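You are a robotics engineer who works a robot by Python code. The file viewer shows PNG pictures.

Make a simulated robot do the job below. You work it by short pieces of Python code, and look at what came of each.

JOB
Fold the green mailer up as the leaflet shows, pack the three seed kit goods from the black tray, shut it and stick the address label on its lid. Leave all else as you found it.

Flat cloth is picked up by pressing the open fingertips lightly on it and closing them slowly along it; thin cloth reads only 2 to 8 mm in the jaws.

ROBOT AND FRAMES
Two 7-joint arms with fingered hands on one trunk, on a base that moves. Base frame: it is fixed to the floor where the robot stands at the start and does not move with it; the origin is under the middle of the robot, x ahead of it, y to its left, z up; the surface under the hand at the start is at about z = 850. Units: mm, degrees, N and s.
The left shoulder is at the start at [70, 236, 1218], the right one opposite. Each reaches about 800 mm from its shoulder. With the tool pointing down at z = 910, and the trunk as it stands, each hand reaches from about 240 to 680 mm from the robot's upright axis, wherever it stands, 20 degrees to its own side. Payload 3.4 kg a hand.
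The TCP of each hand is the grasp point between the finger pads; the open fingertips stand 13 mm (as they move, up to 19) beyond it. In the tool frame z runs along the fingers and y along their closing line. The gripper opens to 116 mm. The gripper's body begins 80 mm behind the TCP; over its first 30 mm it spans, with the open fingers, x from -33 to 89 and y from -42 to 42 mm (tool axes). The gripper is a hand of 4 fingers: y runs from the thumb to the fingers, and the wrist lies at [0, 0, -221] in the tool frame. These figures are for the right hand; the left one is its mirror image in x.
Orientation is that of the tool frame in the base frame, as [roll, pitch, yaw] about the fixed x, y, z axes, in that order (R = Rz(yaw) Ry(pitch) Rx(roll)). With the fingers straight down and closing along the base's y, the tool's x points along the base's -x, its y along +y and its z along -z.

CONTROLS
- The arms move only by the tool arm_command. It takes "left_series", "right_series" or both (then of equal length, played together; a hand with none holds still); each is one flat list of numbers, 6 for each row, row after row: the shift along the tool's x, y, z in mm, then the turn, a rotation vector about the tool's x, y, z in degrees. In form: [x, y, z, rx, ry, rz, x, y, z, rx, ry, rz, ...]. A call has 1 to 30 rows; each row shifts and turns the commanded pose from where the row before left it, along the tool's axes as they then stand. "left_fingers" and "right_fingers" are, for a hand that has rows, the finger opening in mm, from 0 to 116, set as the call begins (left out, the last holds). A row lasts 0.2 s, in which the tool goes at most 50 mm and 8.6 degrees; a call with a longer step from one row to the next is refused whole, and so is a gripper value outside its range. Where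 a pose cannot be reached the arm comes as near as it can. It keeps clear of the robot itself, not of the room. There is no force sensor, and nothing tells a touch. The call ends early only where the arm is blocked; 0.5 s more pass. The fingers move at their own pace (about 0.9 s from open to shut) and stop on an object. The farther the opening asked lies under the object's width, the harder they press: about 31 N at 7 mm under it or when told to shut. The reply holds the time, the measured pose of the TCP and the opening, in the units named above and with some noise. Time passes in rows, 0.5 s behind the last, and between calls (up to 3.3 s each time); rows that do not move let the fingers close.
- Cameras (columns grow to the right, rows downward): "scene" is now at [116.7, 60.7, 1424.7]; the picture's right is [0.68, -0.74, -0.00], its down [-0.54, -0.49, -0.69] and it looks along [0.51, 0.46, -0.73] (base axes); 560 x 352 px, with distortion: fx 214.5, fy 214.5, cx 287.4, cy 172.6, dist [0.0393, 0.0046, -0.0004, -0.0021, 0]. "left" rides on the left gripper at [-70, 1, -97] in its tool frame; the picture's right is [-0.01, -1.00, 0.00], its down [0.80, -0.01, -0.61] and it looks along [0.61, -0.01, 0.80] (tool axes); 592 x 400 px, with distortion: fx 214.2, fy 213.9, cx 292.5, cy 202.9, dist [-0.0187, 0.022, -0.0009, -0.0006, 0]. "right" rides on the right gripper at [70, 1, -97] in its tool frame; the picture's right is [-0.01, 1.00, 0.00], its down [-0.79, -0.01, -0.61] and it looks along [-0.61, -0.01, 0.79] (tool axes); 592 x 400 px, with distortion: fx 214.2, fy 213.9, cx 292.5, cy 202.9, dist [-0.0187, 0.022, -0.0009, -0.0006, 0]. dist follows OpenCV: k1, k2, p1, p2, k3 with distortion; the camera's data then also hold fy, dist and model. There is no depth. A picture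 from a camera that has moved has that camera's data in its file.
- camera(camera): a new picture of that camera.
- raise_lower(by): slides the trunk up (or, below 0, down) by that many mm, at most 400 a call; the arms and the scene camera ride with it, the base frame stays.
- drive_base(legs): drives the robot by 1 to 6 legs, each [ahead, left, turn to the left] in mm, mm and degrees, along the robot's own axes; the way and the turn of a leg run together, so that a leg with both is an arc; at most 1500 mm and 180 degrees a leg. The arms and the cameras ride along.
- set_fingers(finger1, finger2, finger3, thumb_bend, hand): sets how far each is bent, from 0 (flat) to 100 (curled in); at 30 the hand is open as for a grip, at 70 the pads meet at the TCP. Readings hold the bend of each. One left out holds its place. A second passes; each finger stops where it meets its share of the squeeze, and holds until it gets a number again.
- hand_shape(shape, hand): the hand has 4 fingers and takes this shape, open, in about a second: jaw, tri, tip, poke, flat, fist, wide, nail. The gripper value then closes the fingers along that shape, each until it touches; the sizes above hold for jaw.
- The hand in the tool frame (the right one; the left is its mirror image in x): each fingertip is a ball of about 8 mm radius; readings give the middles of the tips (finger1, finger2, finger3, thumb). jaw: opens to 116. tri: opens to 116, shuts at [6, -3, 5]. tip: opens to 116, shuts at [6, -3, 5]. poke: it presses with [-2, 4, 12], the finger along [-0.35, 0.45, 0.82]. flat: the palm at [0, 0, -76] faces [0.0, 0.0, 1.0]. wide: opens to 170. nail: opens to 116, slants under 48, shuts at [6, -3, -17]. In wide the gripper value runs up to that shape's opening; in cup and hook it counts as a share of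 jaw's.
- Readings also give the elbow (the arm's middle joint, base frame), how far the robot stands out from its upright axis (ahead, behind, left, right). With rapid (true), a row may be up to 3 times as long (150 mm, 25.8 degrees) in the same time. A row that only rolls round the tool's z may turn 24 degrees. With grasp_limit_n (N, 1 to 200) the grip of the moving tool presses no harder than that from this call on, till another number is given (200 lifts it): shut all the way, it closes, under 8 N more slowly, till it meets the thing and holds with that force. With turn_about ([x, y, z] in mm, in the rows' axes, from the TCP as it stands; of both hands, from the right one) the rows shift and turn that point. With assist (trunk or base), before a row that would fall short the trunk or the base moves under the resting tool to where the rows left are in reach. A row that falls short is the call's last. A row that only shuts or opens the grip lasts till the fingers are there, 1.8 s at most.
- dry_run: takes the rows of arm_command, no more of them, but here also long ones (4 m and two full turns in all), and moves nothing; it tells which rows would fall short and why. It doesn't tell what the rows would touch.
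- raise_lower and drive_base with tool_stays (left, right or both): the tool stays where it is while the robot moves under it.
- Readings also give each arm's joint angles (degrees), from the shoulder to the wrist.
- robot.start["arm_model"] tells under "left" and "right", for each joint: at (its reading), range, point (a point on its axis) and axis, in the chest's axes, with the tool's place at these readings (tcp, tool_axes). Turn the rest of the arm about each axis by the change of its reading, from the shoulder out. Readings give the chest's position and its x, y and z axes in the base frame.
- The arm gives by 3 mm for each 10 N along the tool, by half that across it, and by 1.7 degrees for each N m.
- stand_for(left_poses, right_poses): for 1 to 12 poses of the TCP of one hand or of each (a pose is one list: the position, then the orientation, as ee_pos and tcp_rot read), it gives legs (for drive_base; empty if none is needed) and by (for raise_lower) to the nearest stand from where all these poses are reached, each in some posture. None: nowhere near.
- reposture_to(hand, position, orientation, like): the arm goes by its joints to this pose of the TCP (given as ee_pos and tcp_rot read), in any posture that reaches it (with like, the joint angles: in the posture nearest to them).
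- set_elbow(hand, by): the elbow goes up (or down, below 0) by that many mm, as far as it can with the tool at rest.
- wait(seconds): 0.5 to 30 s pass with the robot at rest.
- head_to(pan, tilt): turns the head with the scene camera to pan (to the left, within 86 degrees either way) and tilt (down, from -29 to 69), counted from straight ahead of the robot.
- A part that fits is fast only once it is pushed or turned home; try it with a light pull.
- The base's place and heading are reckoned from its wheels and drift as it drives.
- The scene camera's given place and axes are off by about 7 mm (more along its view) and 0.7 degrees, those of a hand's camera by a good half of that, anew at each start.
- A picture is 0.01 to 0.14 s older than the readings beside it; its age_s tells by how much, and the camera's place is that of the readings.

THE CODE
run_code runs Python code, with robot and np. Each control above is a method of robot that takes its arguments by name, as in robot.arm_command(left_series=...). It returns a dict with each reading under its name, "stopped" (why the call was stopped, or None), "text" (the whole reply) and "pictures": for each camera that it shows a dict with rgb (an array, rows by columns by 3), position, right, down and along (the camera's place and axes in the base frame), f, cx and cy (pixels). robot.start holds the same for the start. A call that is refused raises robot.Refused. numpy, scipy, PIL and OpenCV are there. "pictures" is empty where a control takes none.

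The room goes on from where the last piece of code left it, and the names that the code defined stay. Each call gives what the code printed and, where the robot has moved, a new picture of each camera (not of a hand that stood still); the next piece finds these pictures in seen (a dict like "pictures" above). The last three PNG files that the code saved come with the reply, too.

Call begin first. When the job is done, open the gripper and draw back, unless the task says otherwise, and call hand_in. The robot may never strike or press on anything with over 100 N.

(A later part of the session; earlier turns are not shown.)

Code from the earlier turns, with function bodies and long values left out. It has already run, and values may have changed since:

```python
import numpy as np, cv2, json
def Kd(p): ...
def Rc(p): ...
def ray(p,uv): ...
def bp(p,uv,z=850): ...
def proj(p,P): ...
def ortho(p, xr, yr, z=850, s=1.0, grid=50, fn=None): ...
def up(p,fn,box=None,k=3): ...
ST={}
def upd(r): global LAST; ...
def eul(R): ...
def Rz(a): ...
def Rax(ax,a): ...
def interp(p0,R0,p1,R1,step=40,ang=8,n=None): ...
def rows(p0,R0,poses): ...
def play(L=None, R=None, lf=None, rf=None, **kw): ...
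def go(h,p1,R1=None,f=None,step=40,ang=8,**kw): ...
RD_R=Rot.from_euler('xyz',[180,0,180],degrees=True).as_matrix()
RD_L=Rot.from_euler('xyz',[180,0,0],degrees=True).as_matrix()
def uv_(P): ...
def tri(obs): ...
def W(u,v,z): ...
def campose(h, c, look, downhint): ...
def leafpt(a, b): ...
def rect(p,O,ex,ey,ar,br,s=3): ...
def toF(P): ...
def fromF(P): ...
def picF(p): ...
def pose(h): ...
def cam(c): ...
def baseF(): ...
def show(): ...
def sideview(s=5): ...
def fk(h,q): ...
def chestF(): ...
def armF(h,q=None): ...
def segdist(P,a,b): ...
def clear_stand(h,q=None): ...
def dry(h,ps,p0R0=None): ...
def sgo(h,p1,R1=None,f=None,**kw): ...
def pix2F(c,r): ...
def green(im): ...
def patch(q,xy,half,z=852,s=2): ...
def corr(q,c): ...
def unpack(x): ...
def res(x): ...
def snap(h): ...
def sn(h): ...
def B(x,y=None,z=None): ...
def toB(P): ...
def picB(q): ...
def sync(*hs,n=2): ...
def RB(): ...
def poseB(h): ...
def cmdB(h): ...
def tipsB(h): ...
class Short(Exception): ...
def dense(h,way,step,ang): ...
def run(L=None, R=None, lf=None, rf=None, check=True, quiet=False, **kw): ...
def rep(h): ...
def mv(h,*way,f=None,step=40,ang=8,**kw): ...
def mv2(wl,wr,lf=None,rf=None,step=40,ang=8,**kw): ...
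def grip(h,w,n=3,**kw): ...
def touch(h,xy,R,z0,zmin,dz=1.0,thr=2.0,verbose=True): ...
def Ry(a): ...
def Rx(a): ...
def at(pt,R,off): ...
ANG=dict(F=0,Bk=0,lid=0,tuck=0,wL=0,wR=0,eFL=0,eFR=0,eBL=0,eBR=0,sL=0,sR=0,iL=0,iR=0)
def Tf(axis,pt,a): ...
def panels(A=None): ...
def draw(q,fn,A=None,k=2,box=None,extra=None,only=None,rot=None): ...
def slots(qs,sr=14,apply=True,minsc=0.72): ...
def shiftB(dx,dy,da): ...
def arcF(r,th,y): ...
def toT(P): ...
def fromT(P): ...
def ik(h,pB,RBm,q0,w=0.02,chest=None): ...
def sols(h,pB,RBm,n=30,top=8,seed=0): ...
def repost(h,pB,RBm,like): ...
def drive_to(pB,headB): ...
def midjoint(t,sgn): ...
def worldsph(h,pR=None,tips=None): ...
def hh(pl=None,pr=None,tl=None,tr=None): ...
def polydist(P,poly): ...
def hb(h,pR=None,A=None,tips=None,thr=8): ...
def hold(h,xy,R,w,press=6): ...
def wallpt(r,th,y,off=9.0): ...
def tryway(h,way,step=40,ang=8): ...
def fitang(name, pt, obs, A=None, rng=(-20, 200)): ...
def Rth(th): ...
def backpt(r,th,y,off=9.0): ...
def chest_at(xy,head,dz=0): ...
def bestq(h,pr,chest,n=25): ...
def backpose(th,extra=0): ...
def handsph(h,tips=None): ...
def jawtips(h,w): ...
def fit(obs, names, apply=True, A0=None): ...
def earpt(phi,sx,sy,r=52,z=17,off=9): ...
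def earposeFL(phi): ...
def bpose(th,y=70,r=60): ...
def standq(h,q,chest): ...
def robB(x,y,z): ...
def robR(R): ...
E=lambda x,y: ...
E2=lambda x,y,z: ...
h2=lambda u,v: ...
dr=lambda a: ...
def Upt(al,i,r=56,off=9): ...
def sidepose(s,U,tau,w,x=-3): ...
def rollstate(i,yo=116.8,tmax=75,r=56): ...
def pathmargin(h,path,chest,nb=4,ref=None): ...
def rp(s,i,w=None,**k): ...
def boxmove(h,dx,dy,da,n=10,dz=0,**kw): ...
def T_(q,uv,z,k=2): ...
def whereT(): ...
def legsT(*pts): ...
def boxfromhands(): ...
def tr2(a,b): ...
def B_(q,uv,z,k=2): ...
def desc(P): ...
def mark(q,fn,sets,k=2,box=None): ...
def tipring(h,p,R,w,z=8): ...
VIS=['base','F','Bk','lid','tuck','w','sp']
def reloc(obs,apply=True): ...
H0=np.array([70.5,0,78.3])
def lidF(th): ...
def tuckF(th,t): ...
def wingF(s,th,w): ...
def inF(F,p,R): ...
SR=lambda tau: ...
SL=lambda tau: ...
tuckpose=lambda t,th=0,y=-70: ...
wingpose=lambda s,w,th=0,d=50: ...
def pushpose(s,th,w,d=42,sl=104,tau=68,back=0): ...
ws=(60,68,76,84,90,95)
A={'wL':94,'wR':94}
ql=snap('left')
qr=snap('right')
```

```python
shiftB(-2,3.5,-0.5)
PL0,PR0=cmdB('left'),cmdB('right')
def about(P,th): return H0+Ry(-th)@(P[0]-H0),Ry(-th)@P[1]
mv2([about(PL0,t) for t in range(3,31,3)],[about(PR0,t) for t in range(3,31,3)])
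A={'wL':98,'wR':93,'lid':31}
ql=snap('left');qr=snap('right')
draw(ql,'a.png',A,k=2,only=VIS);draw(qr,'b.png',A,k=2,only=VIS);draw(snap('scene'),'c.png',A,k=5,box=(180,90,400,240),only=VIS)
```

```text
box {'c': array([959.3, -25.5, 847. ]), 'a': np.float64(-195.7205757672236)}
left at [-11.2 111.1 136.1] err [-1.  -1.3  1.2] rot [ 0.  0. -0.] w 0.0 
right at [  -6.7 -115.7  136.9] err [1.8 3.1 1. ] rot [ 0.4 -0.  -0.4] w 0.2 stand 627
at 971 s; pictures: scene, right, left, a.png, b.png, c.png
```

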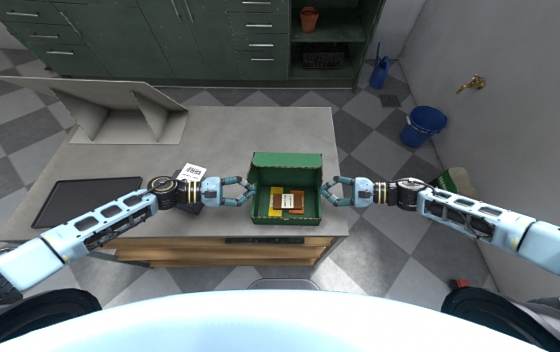

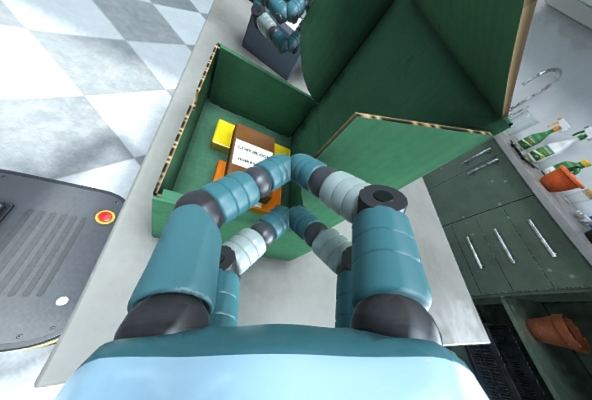

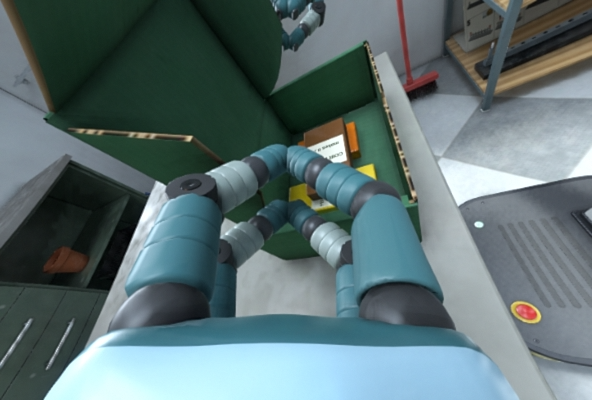

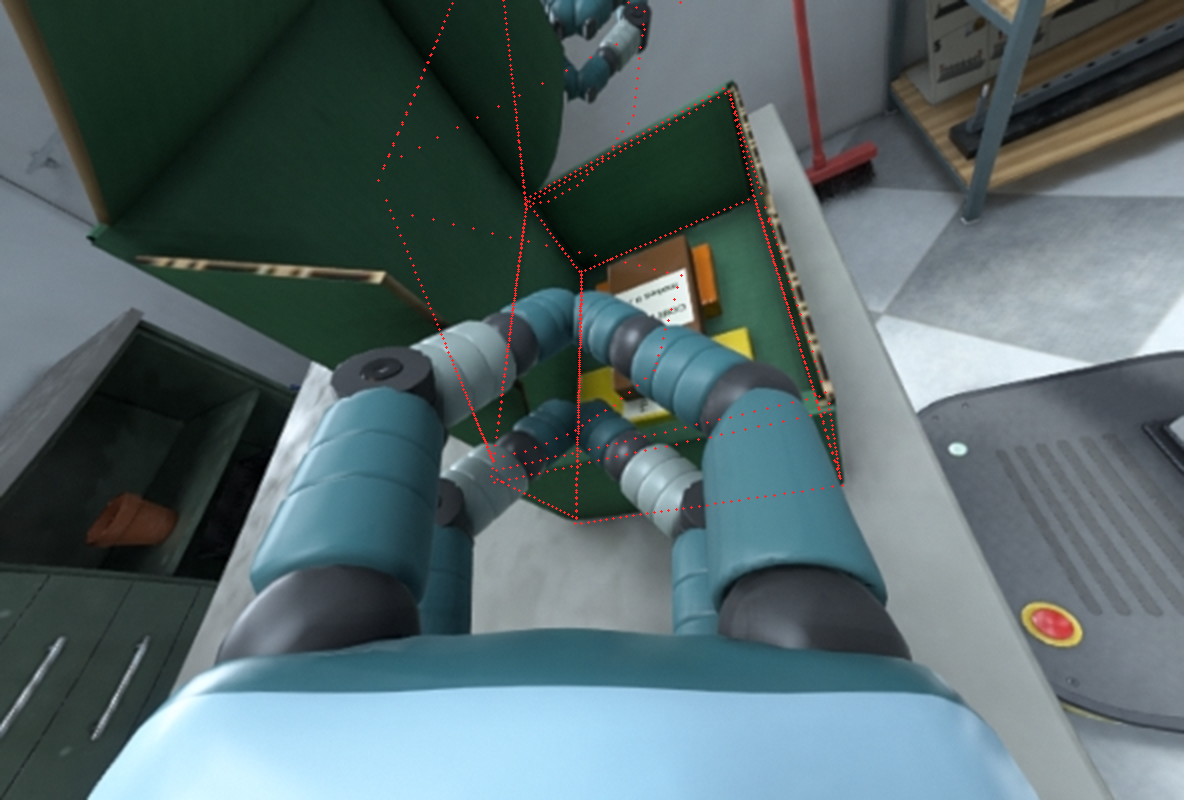

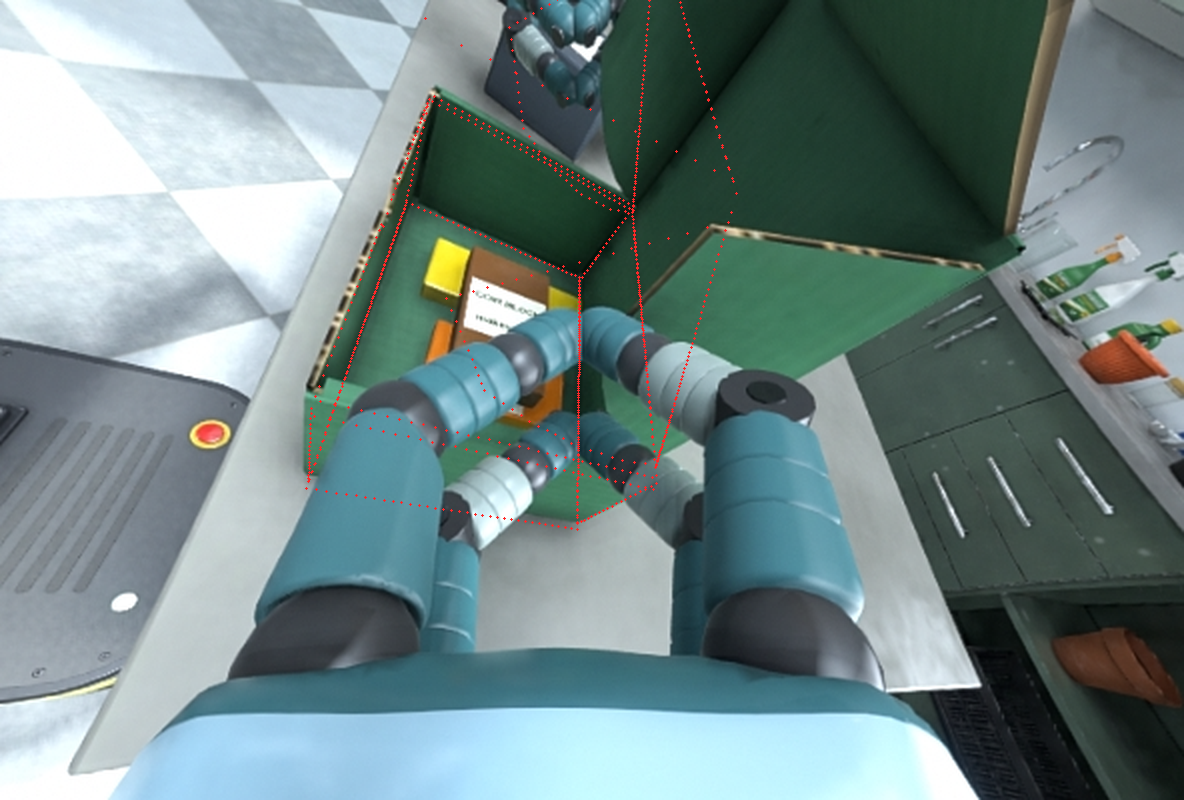

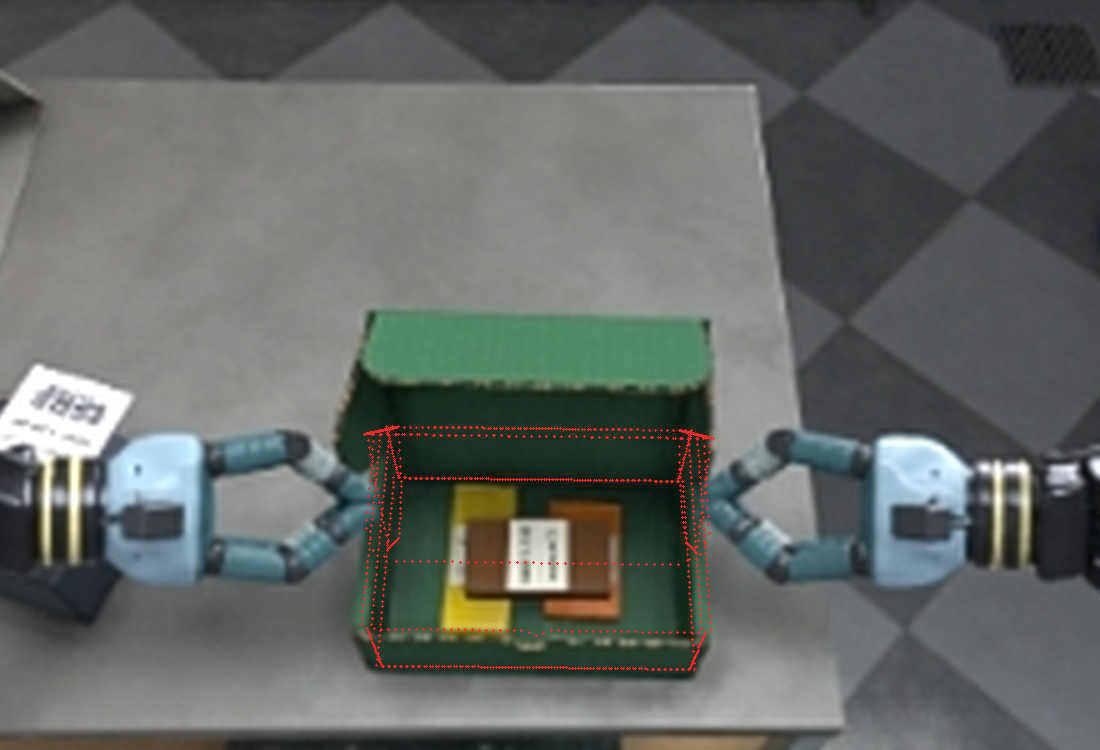

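```python
pl,pr=cmdB('left'),cmdB('right')
mv2([(pl[0]+[-6,35,0],pl[1]),(pl[0]+[0,85,15],pl[1])],[(pr[0]+[-6,-35,0],pr[1]),(pr[0]+[0,-85,15],pr[1])],step=15)
ANG.update(wL=63,wR=61,lid=1)
def cap(s,th=0,out=0,ds=0,w=64,tau=68,yaw=8):
    # lid frame: lower outer fingertip on the wing at d=50
    R=Rz(s*-yaw*-1)@(Rx(-tau)@RD_L if s>0 else Rx(tau)@RD_R)
    tips=np.array(jawtips('left' if s>0 else 'right',w))@R.T
    k=np.lexsort((tips[:,0],tips[:,2]>0))[0]
    p=np.array([-50,s*(105.5+out),100+ds])-tips[k]
    return inF(lidF(th),p,R)
for s,h in((1,'left'),(-1,'right')):
    P=cap(s); print((np.array(jawtips(h,64))@P[1].T+P[0]-H0).round(1).tolist())
for th,w,out,ds in((0,63,22,7),(0,95,0,7),(0,95,0,0),(52,95,0,-8)):
    P=cap(1,th,out,ds); print(th,w,P[0].round(),hb('left',P,{'wL':w,'lid':th},jawtips('left',64),thr=12),'wrist',(P[0]+P[1]@[0,0,-221]).round())
```

```text
left at [ -9.1 196.8 150.5] err [ 1.1 -0.6  0.6] rot [ 0.  0. -0.] w 0.0 
right at [  -6.1 -201.8  152.3] err [2.4 2.1 1.4] rot [ 0.3  0.1 -0.3] w 0.2 stand 703
[[-45.8, 75.8, 174.2], [-8.2, 81.1, 174.2], [-12.4, 110.8, 100.0], [-50.0, 105.5, 100.0]]
[[-45.8, -75.8, 174.2], [-8.2, -81.1, 174.2], [-12.4, -110.8, 100.0], [-50.0, -105.5, 100.0]]
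0 63 [ 41. 119. 224.] tuck:8(0) wL:-6(3)/2(23) wrist [ 12. 322. 307.]
0 95 [ 41.  97. 224.] lid:8(2) tuck:7(0) wL:2(3) wrist [ 12. 300. 307.]
0 95 [ 41.  97. 217.] lid:8(2) tuck:1(0) wL:2(3) wrist [ 12. 300. 300.]
52 95 [-51.  97. 135.] lid:8(2) tuck:-6(0)/-1(20) wL:2(3) sL:7(23) spL:7(23) iL:7(3) wrist [-134.  300.  164.]
at 973 s; pictures: scene, right, left
```

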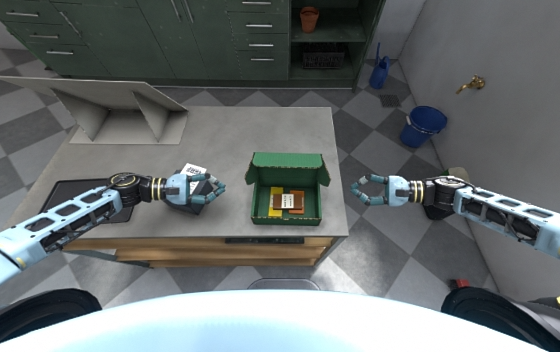

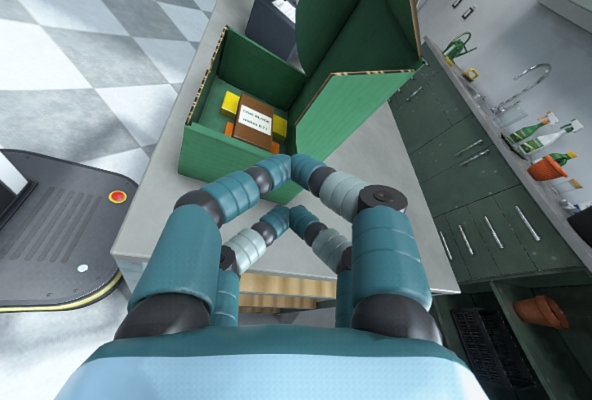

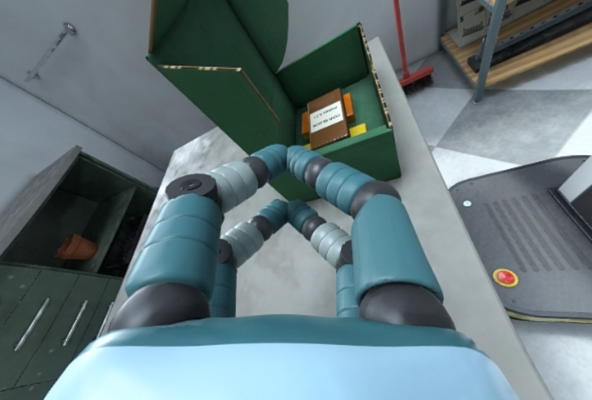

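```python
mv2([([10,210,200],Ry(-60)@SL(68)),cap(1,0,75,7)],[([10,-210,200],Ry(-60)@SR(68)),cap(-1,0,75,7)],lf=64,rf=64)
print(ST['left_joint angles'],ST['right_joint angles'])
print(tryway('left',[cap(1,th) for th in(0,18,36,54)]),'|',tryway('right',[cap(-1,th) for th in(0,18,36,54)]))
ql=snap('left');qr=snap('right')
draw(ql,'a.png',k=2,only=VIS);draw(qr,'b.png',k=2,only=VIS);draw(snap('scene'),'c.png',k=5,box=(180,90,400,240),only=VIS)
```

```text
left at [ 41.5 173.2 225.4] err [0.6 0.8 1.3] rot [ 0.  -0.  -0.2] w 63.0 
right at [  43.5 -170.1  225.6] err [2.7 2.3 1.5] rot [ 0.1  0.2 -0.2] w 63.7 stand 646
[18.0, 56.9, -35.8, 94.6, -52.7, 58.5, 91.6] [33.6, 68.1, -59.9, 94.6, -33.0, 51.7, 79.4]
every row is in reach | every row is in reach
at 975 s; pictures: scene, right, left, a.png, b.png, c.png
```

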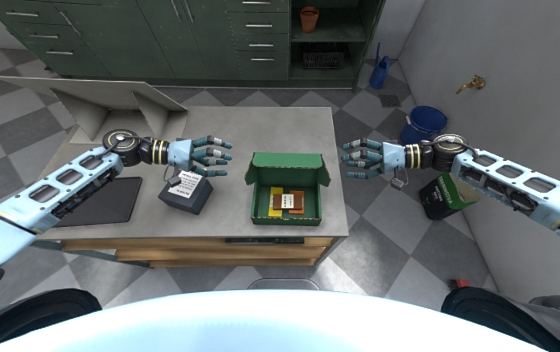

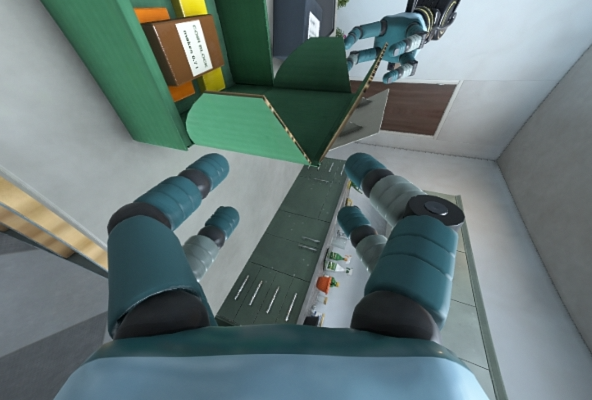

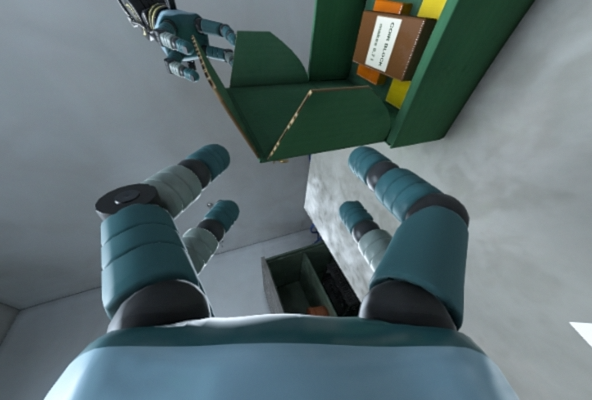

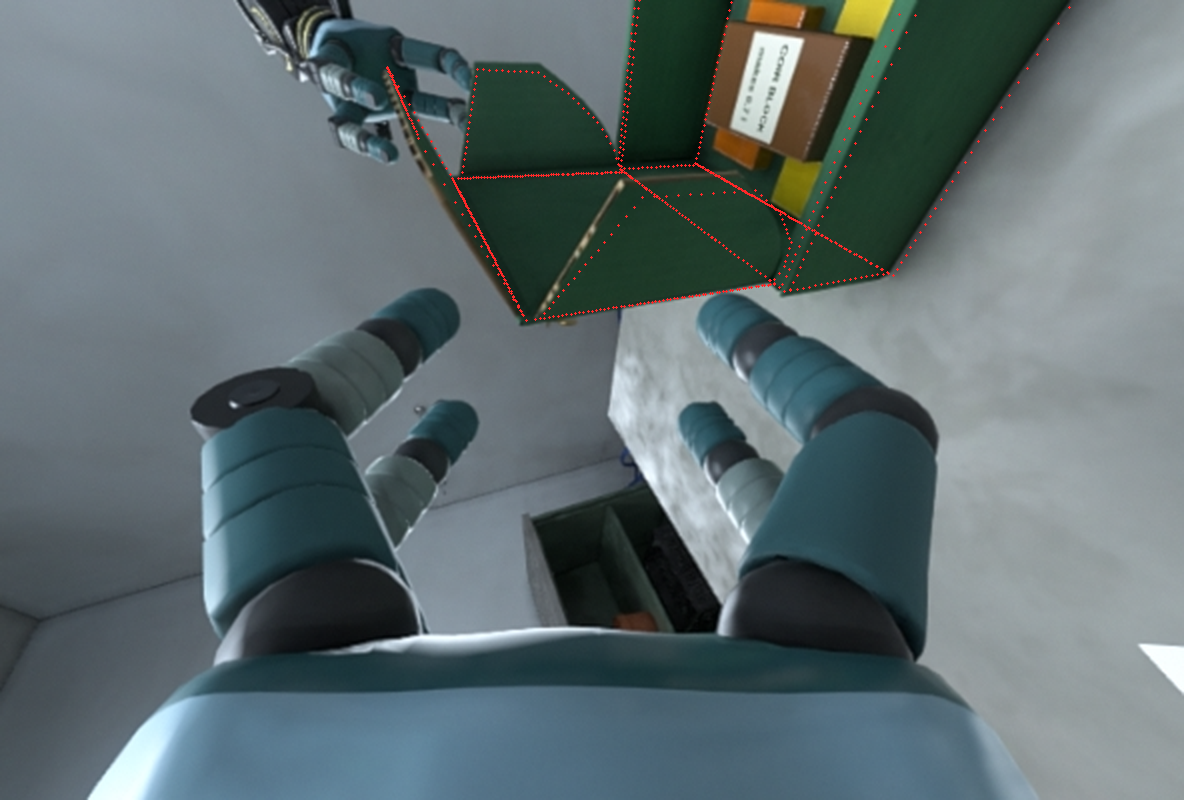

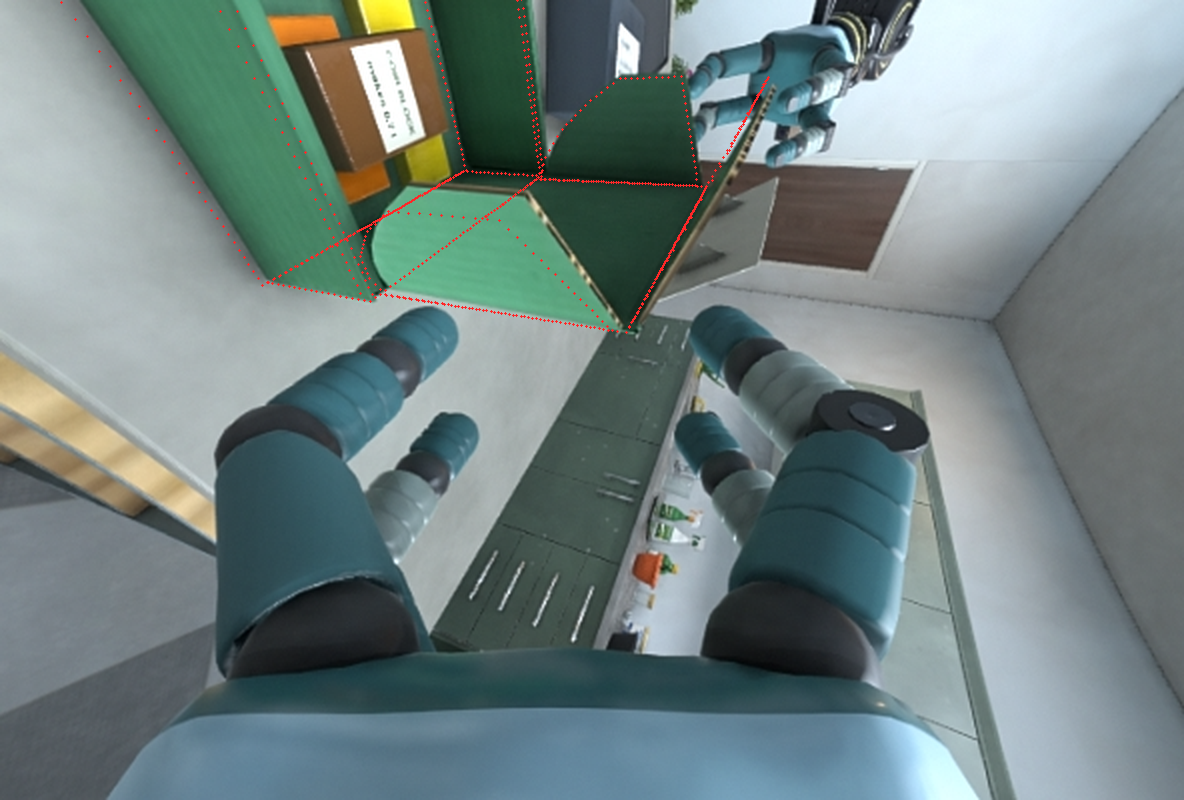

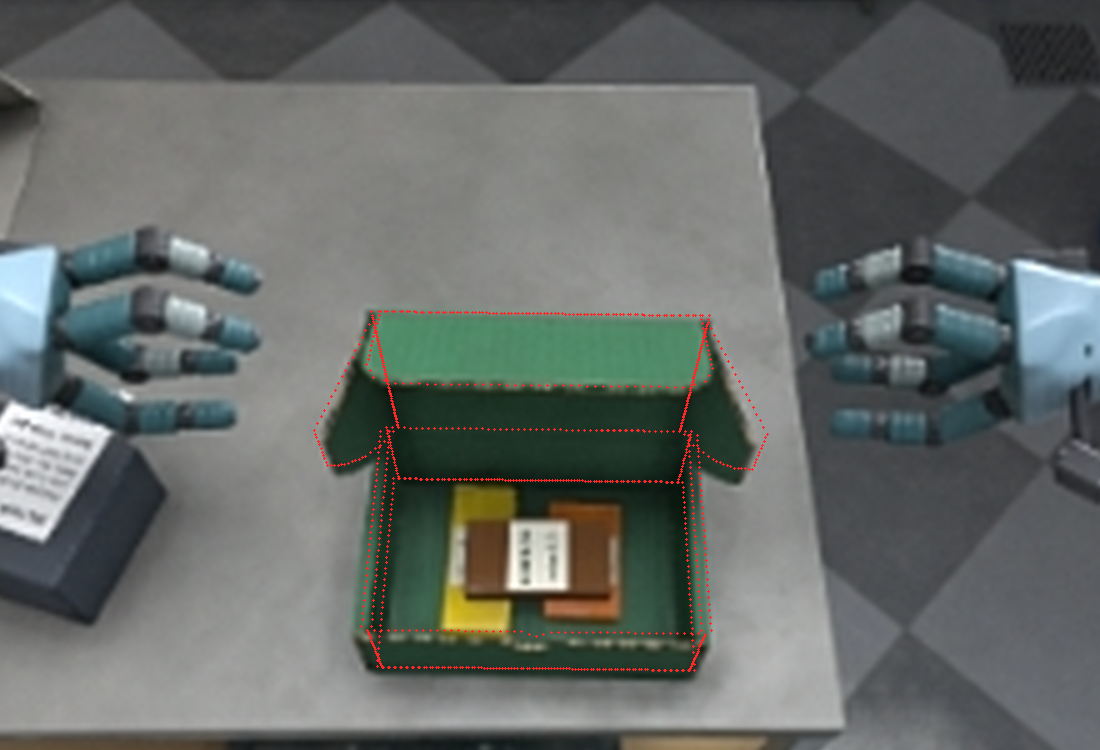

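```python
shiftB(0,1.5,0); ANG.update(wL=69,wR=69)
bias={1:np.array([0.3,0.3,1.2]),-1:np.array([2.3,2.2,1.3])}
def capb(s,*a,**k):
    p,R=cap(s,*a,**k); return p-bias[s],R
def both(args,**kw): mv2([capb(1,*a) for a in args],[capb(-1,*a) for a in args],**kw)
both([(0,30,8),(0,15,8),(0,6,8),(0,-1,8)],step=12)
both([(0,-1,2)]+[(t,-1,-t*0.15) for t in range(2,21,3)],step=6)
A={'wL':94,'wR':94,'lid':18,'tuck':70}
ql=snap('left');qr=snap('right')
draw(ql,'a.png',A,k=2,only=VIS);draw(qr,'b.png',A,k=2,only=VIS);draw(snap('scene'),'c.png',A,k=5,box=(180,90,400,240),only=VIS)
```

```text
box {'c': array([958.9, -27. , 847. ]), 'a': np.float64(-195.7205757672236)}
left at [ 41.4  95.3 226.5] err [ 0.9 -0.9  2.6] rot [ 0.1  0.1 -0.2] w 64.1 
right at [ 41.3 -96.8 224.9] err [2.8 1.9 1.1] rot [ 0.1  0.2 -0.2] w 64.1 stand 577
left at [ -1.9  95.7 197.3] err [ 2.2 -0.5  2.8] rot [-0.3  0.1 -0.2] w 63.4 
right at [ -3.2 -95.9 196. ] err [2.9 2.7 1.6] rot [-0.  -0.  -0.3] w 63.4 stand 601
at 982 s; pictures: scene, right, left, a.png, b.png, c.png
```

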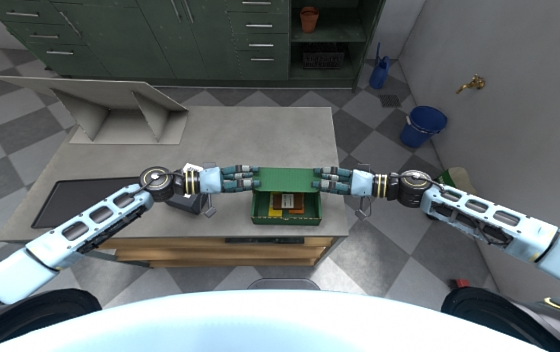

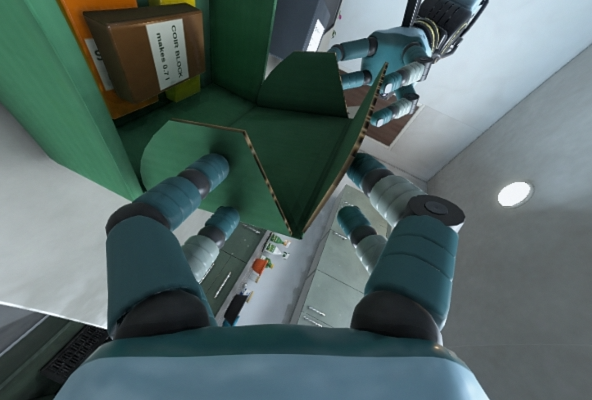

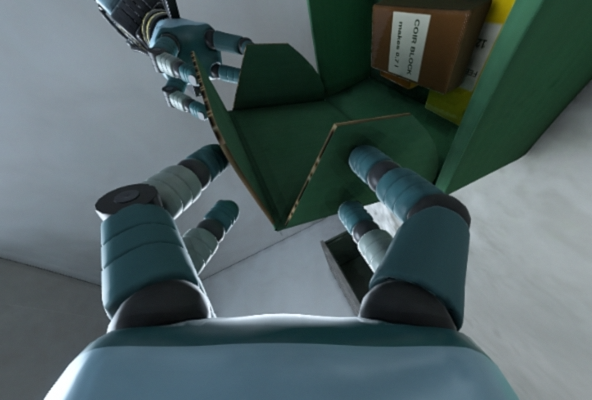

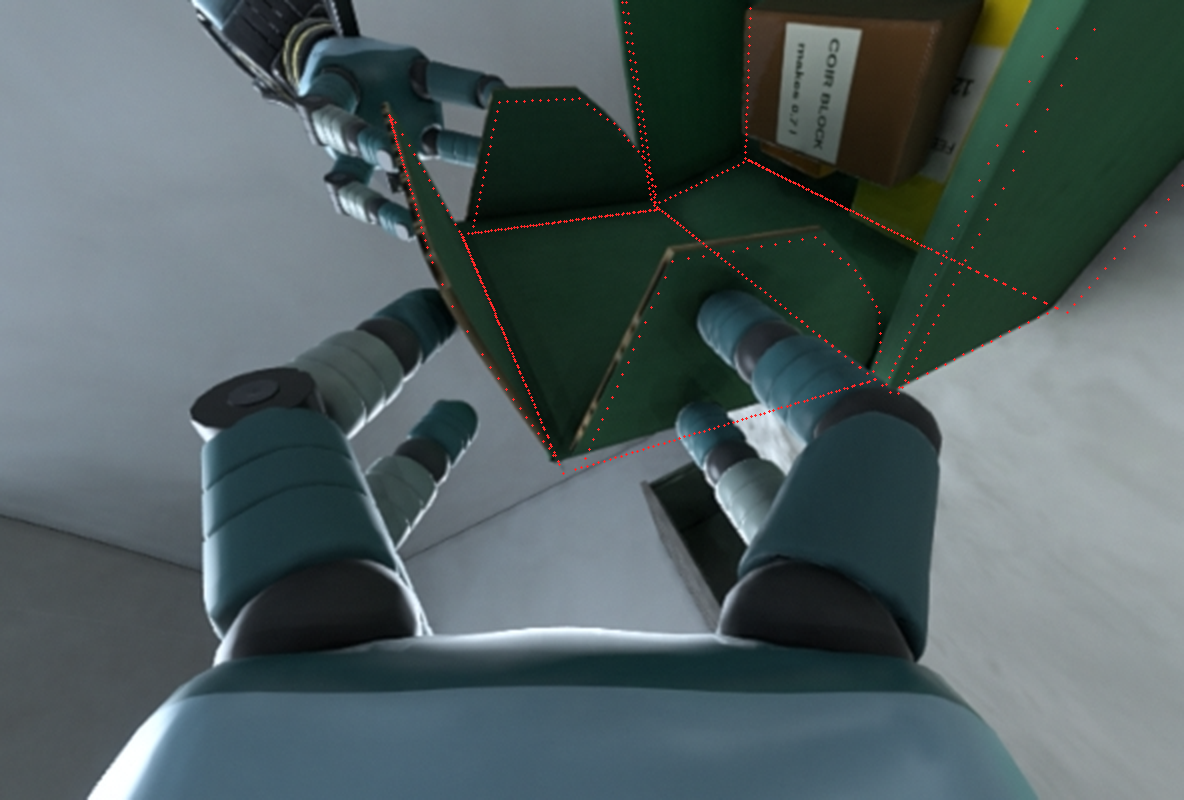

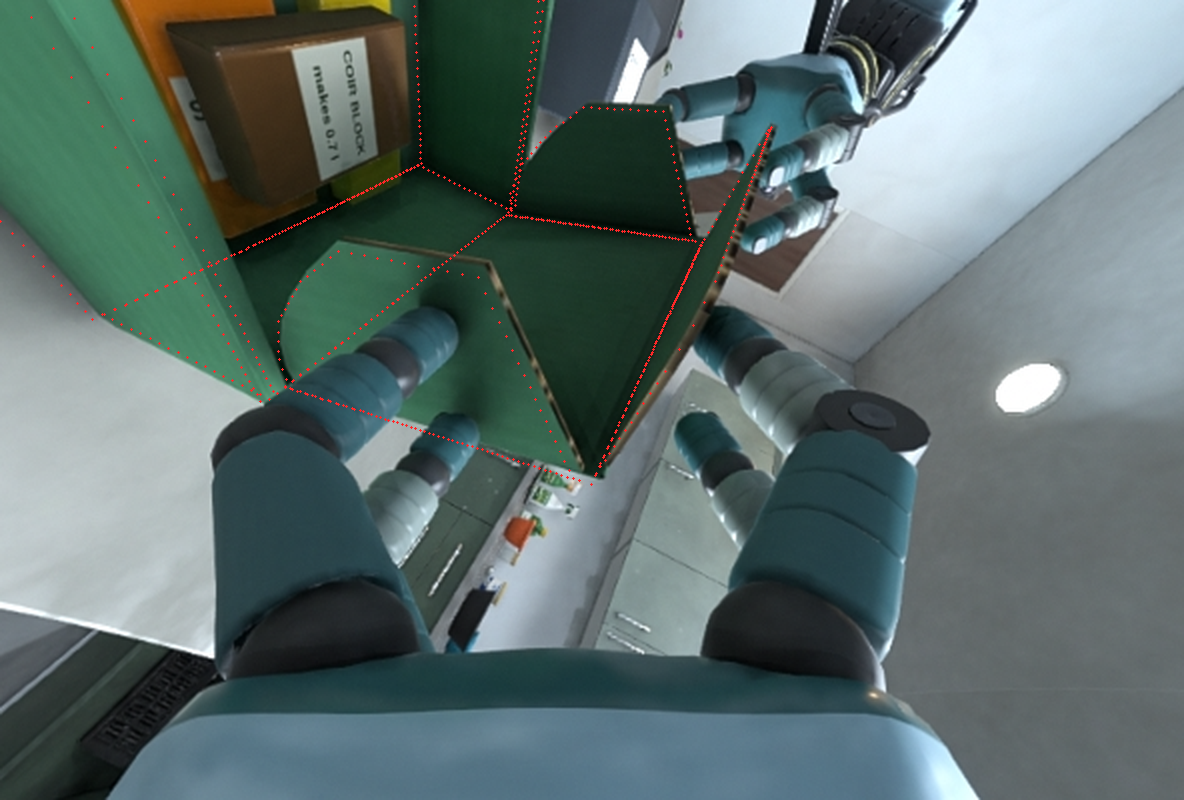

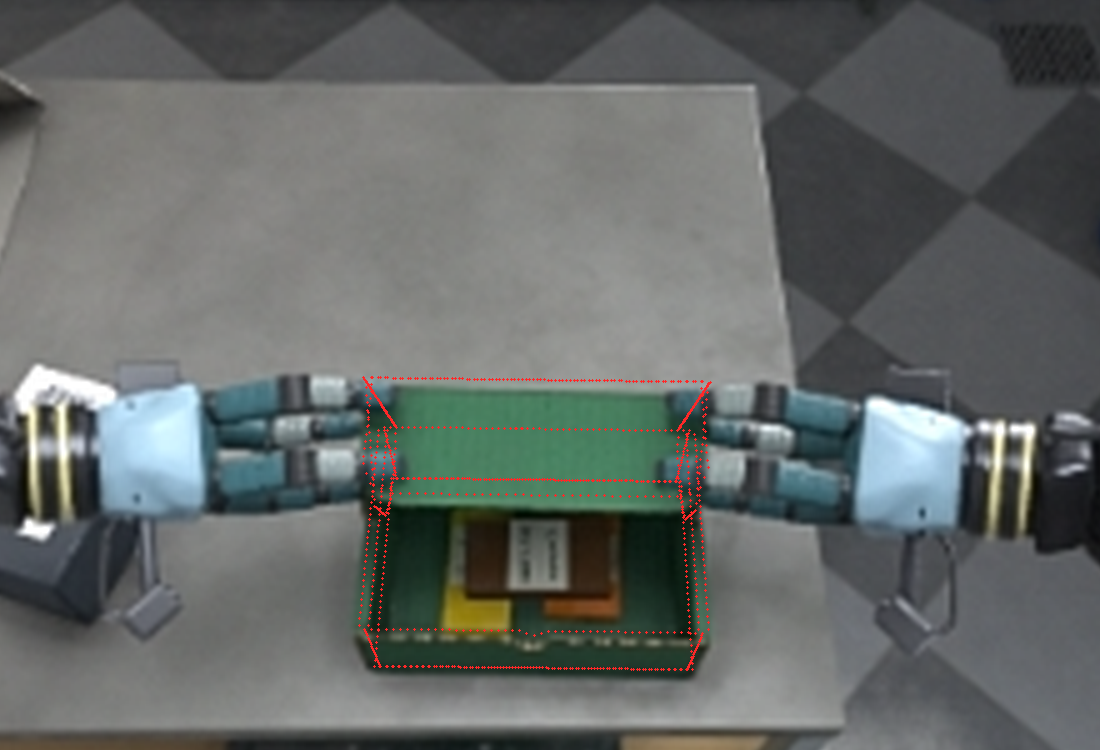

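```python
both([(t,-1,-3) for t in range(23,39,3)],step=6)
A={'wL':95,'wR':95,'lid':38,'tuck':70}
ql=snap('left');qr=snap('right')
draw(ql,'a.png',A,k=2,only=VIS);draw(qr,'b.png',A,k=2,only=VIS);draw(snap('scene'),'c.png',A,k=5,box=(180,90,400,240),only=VIS)
```

```text
left at [-36.5  95.9 169.1] err [ 0.3 -0.2  3.3] rot [-0.2 -0.1 -0.1] w 62.8 
right at [-35.6 -97.  167.2] err [3.2 1.6 1.5] rot [ 0.1 -0.  -0.1] w 64.4 stand 624
at 985 s; pictures: scene, right, left, a.png, b.png, c.png
```

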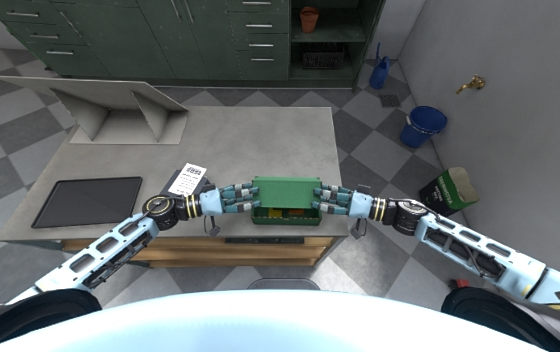

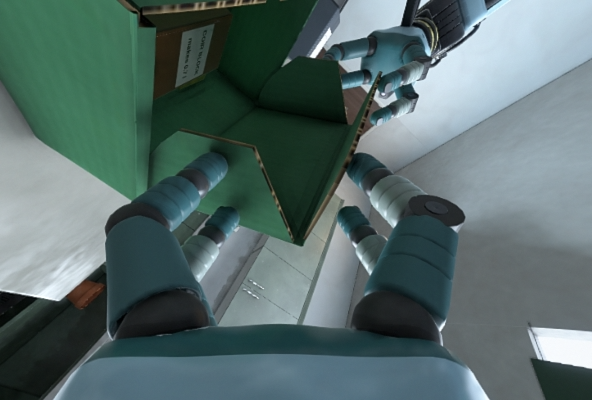

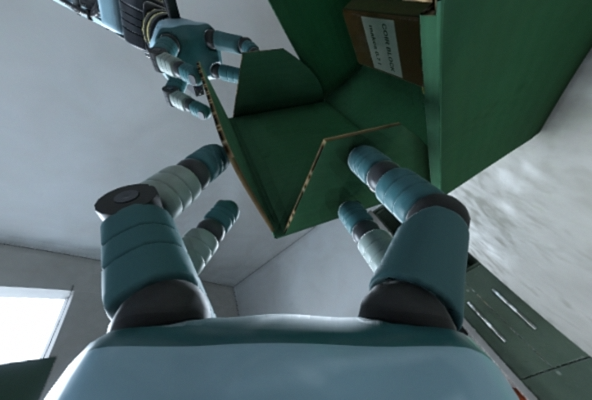

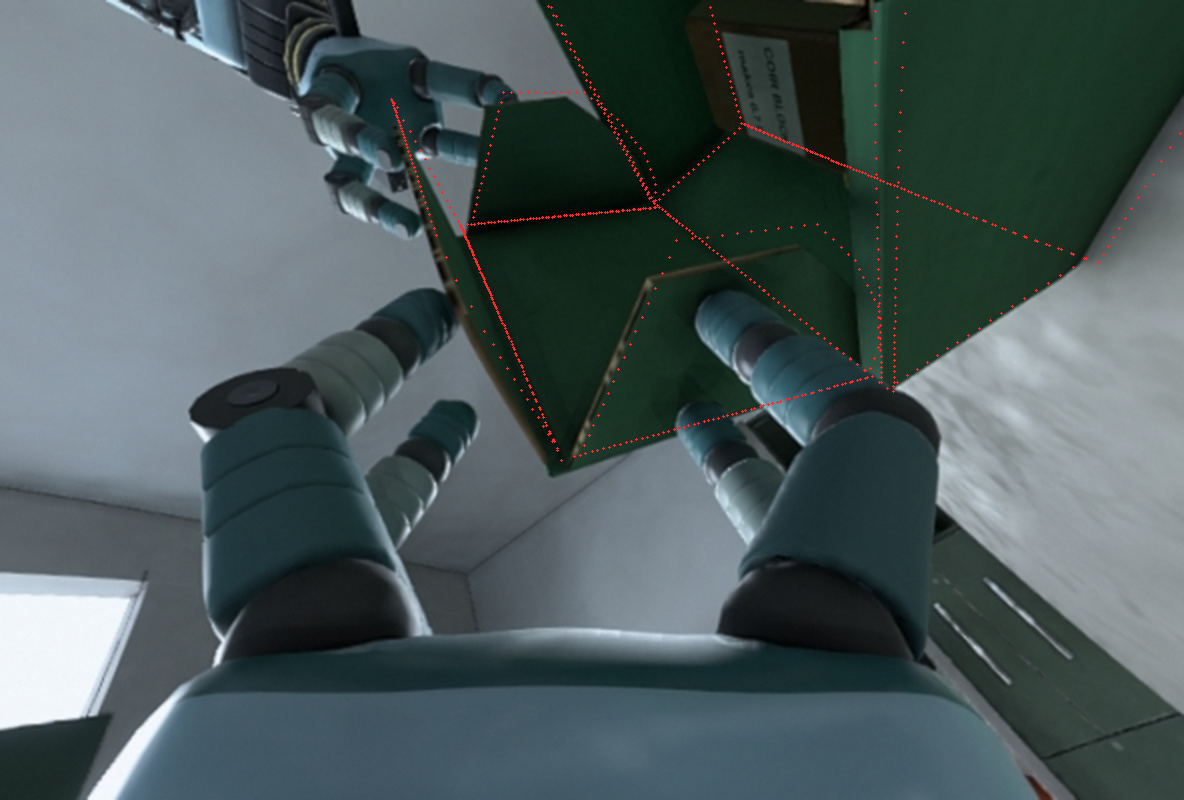

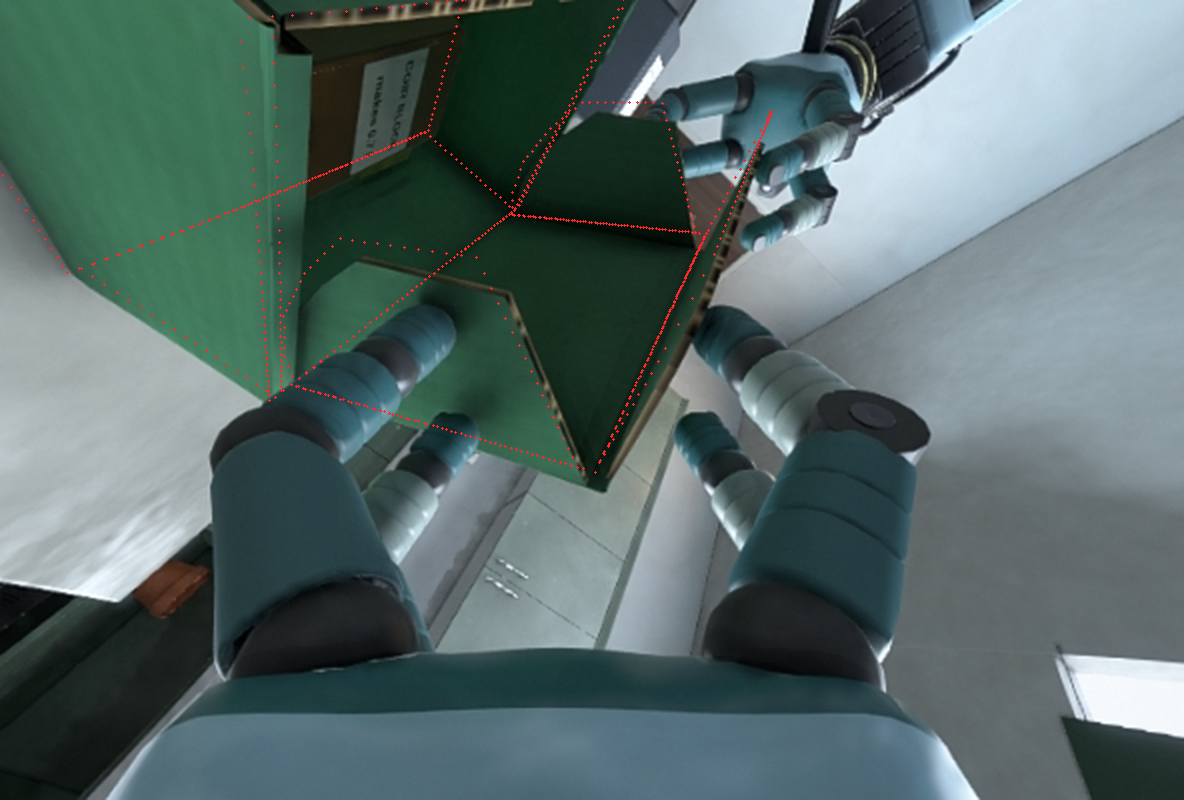

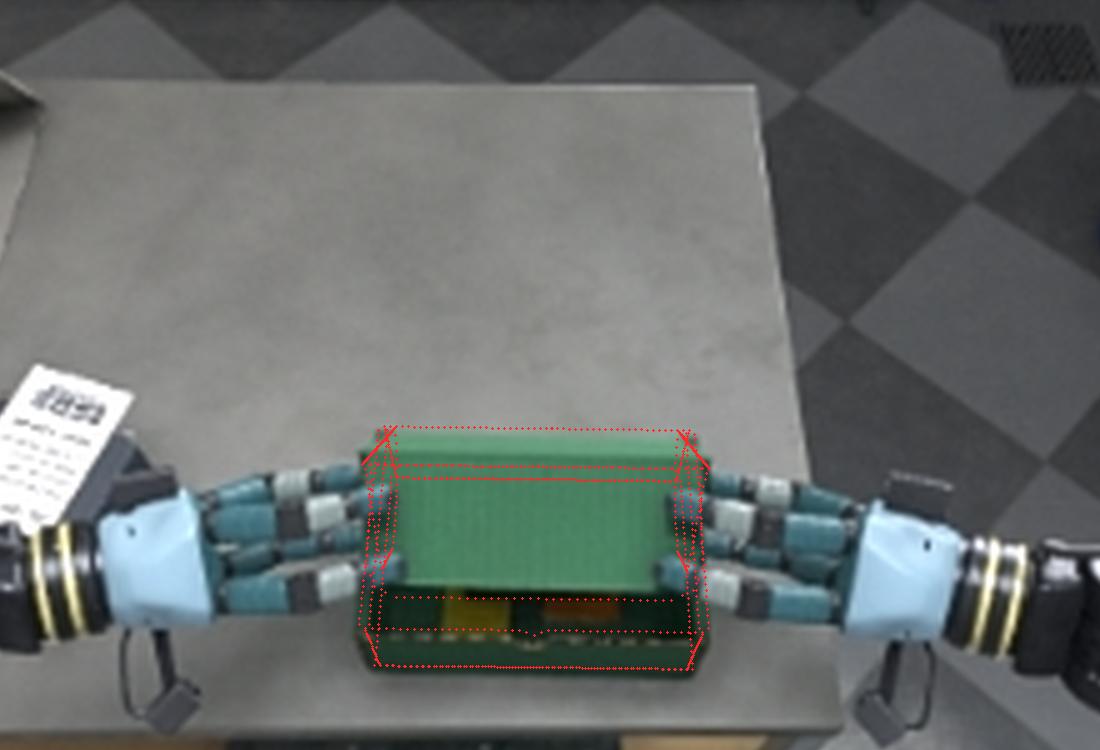

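```python
both([(39,-1,-5),(41,-1,-7),(44,-1,-8),(47,-1,-9),(50,-1,-9),(52,-1,-9)],step=6)
A={'wL':95,'wR':95,'lid':50,'tuck':76}
ql=snap('left');qr=snap('right')
draw(ql,'a.png',A,k=2,only=VIS);draw(qr,'b.png',A,k=2,only=VIS);draw(snap('scene'),'c.png',A,k=5,box=(180,90,400,240),only=VIS)
```

```text
left at [-50.   96.2 135.7] err [0.3 0.1 2.1] rot [ 0.  -0.2 -0.3] w 63.9 
right at [-49.5 -95.2 135.5] err [2.8 3.4 2. ] rot [ 0.  -0.1 -0.2] w 63.8 stand 640
at 987 s; pictures: scene, right, left, a.png, b.png, c.png
```

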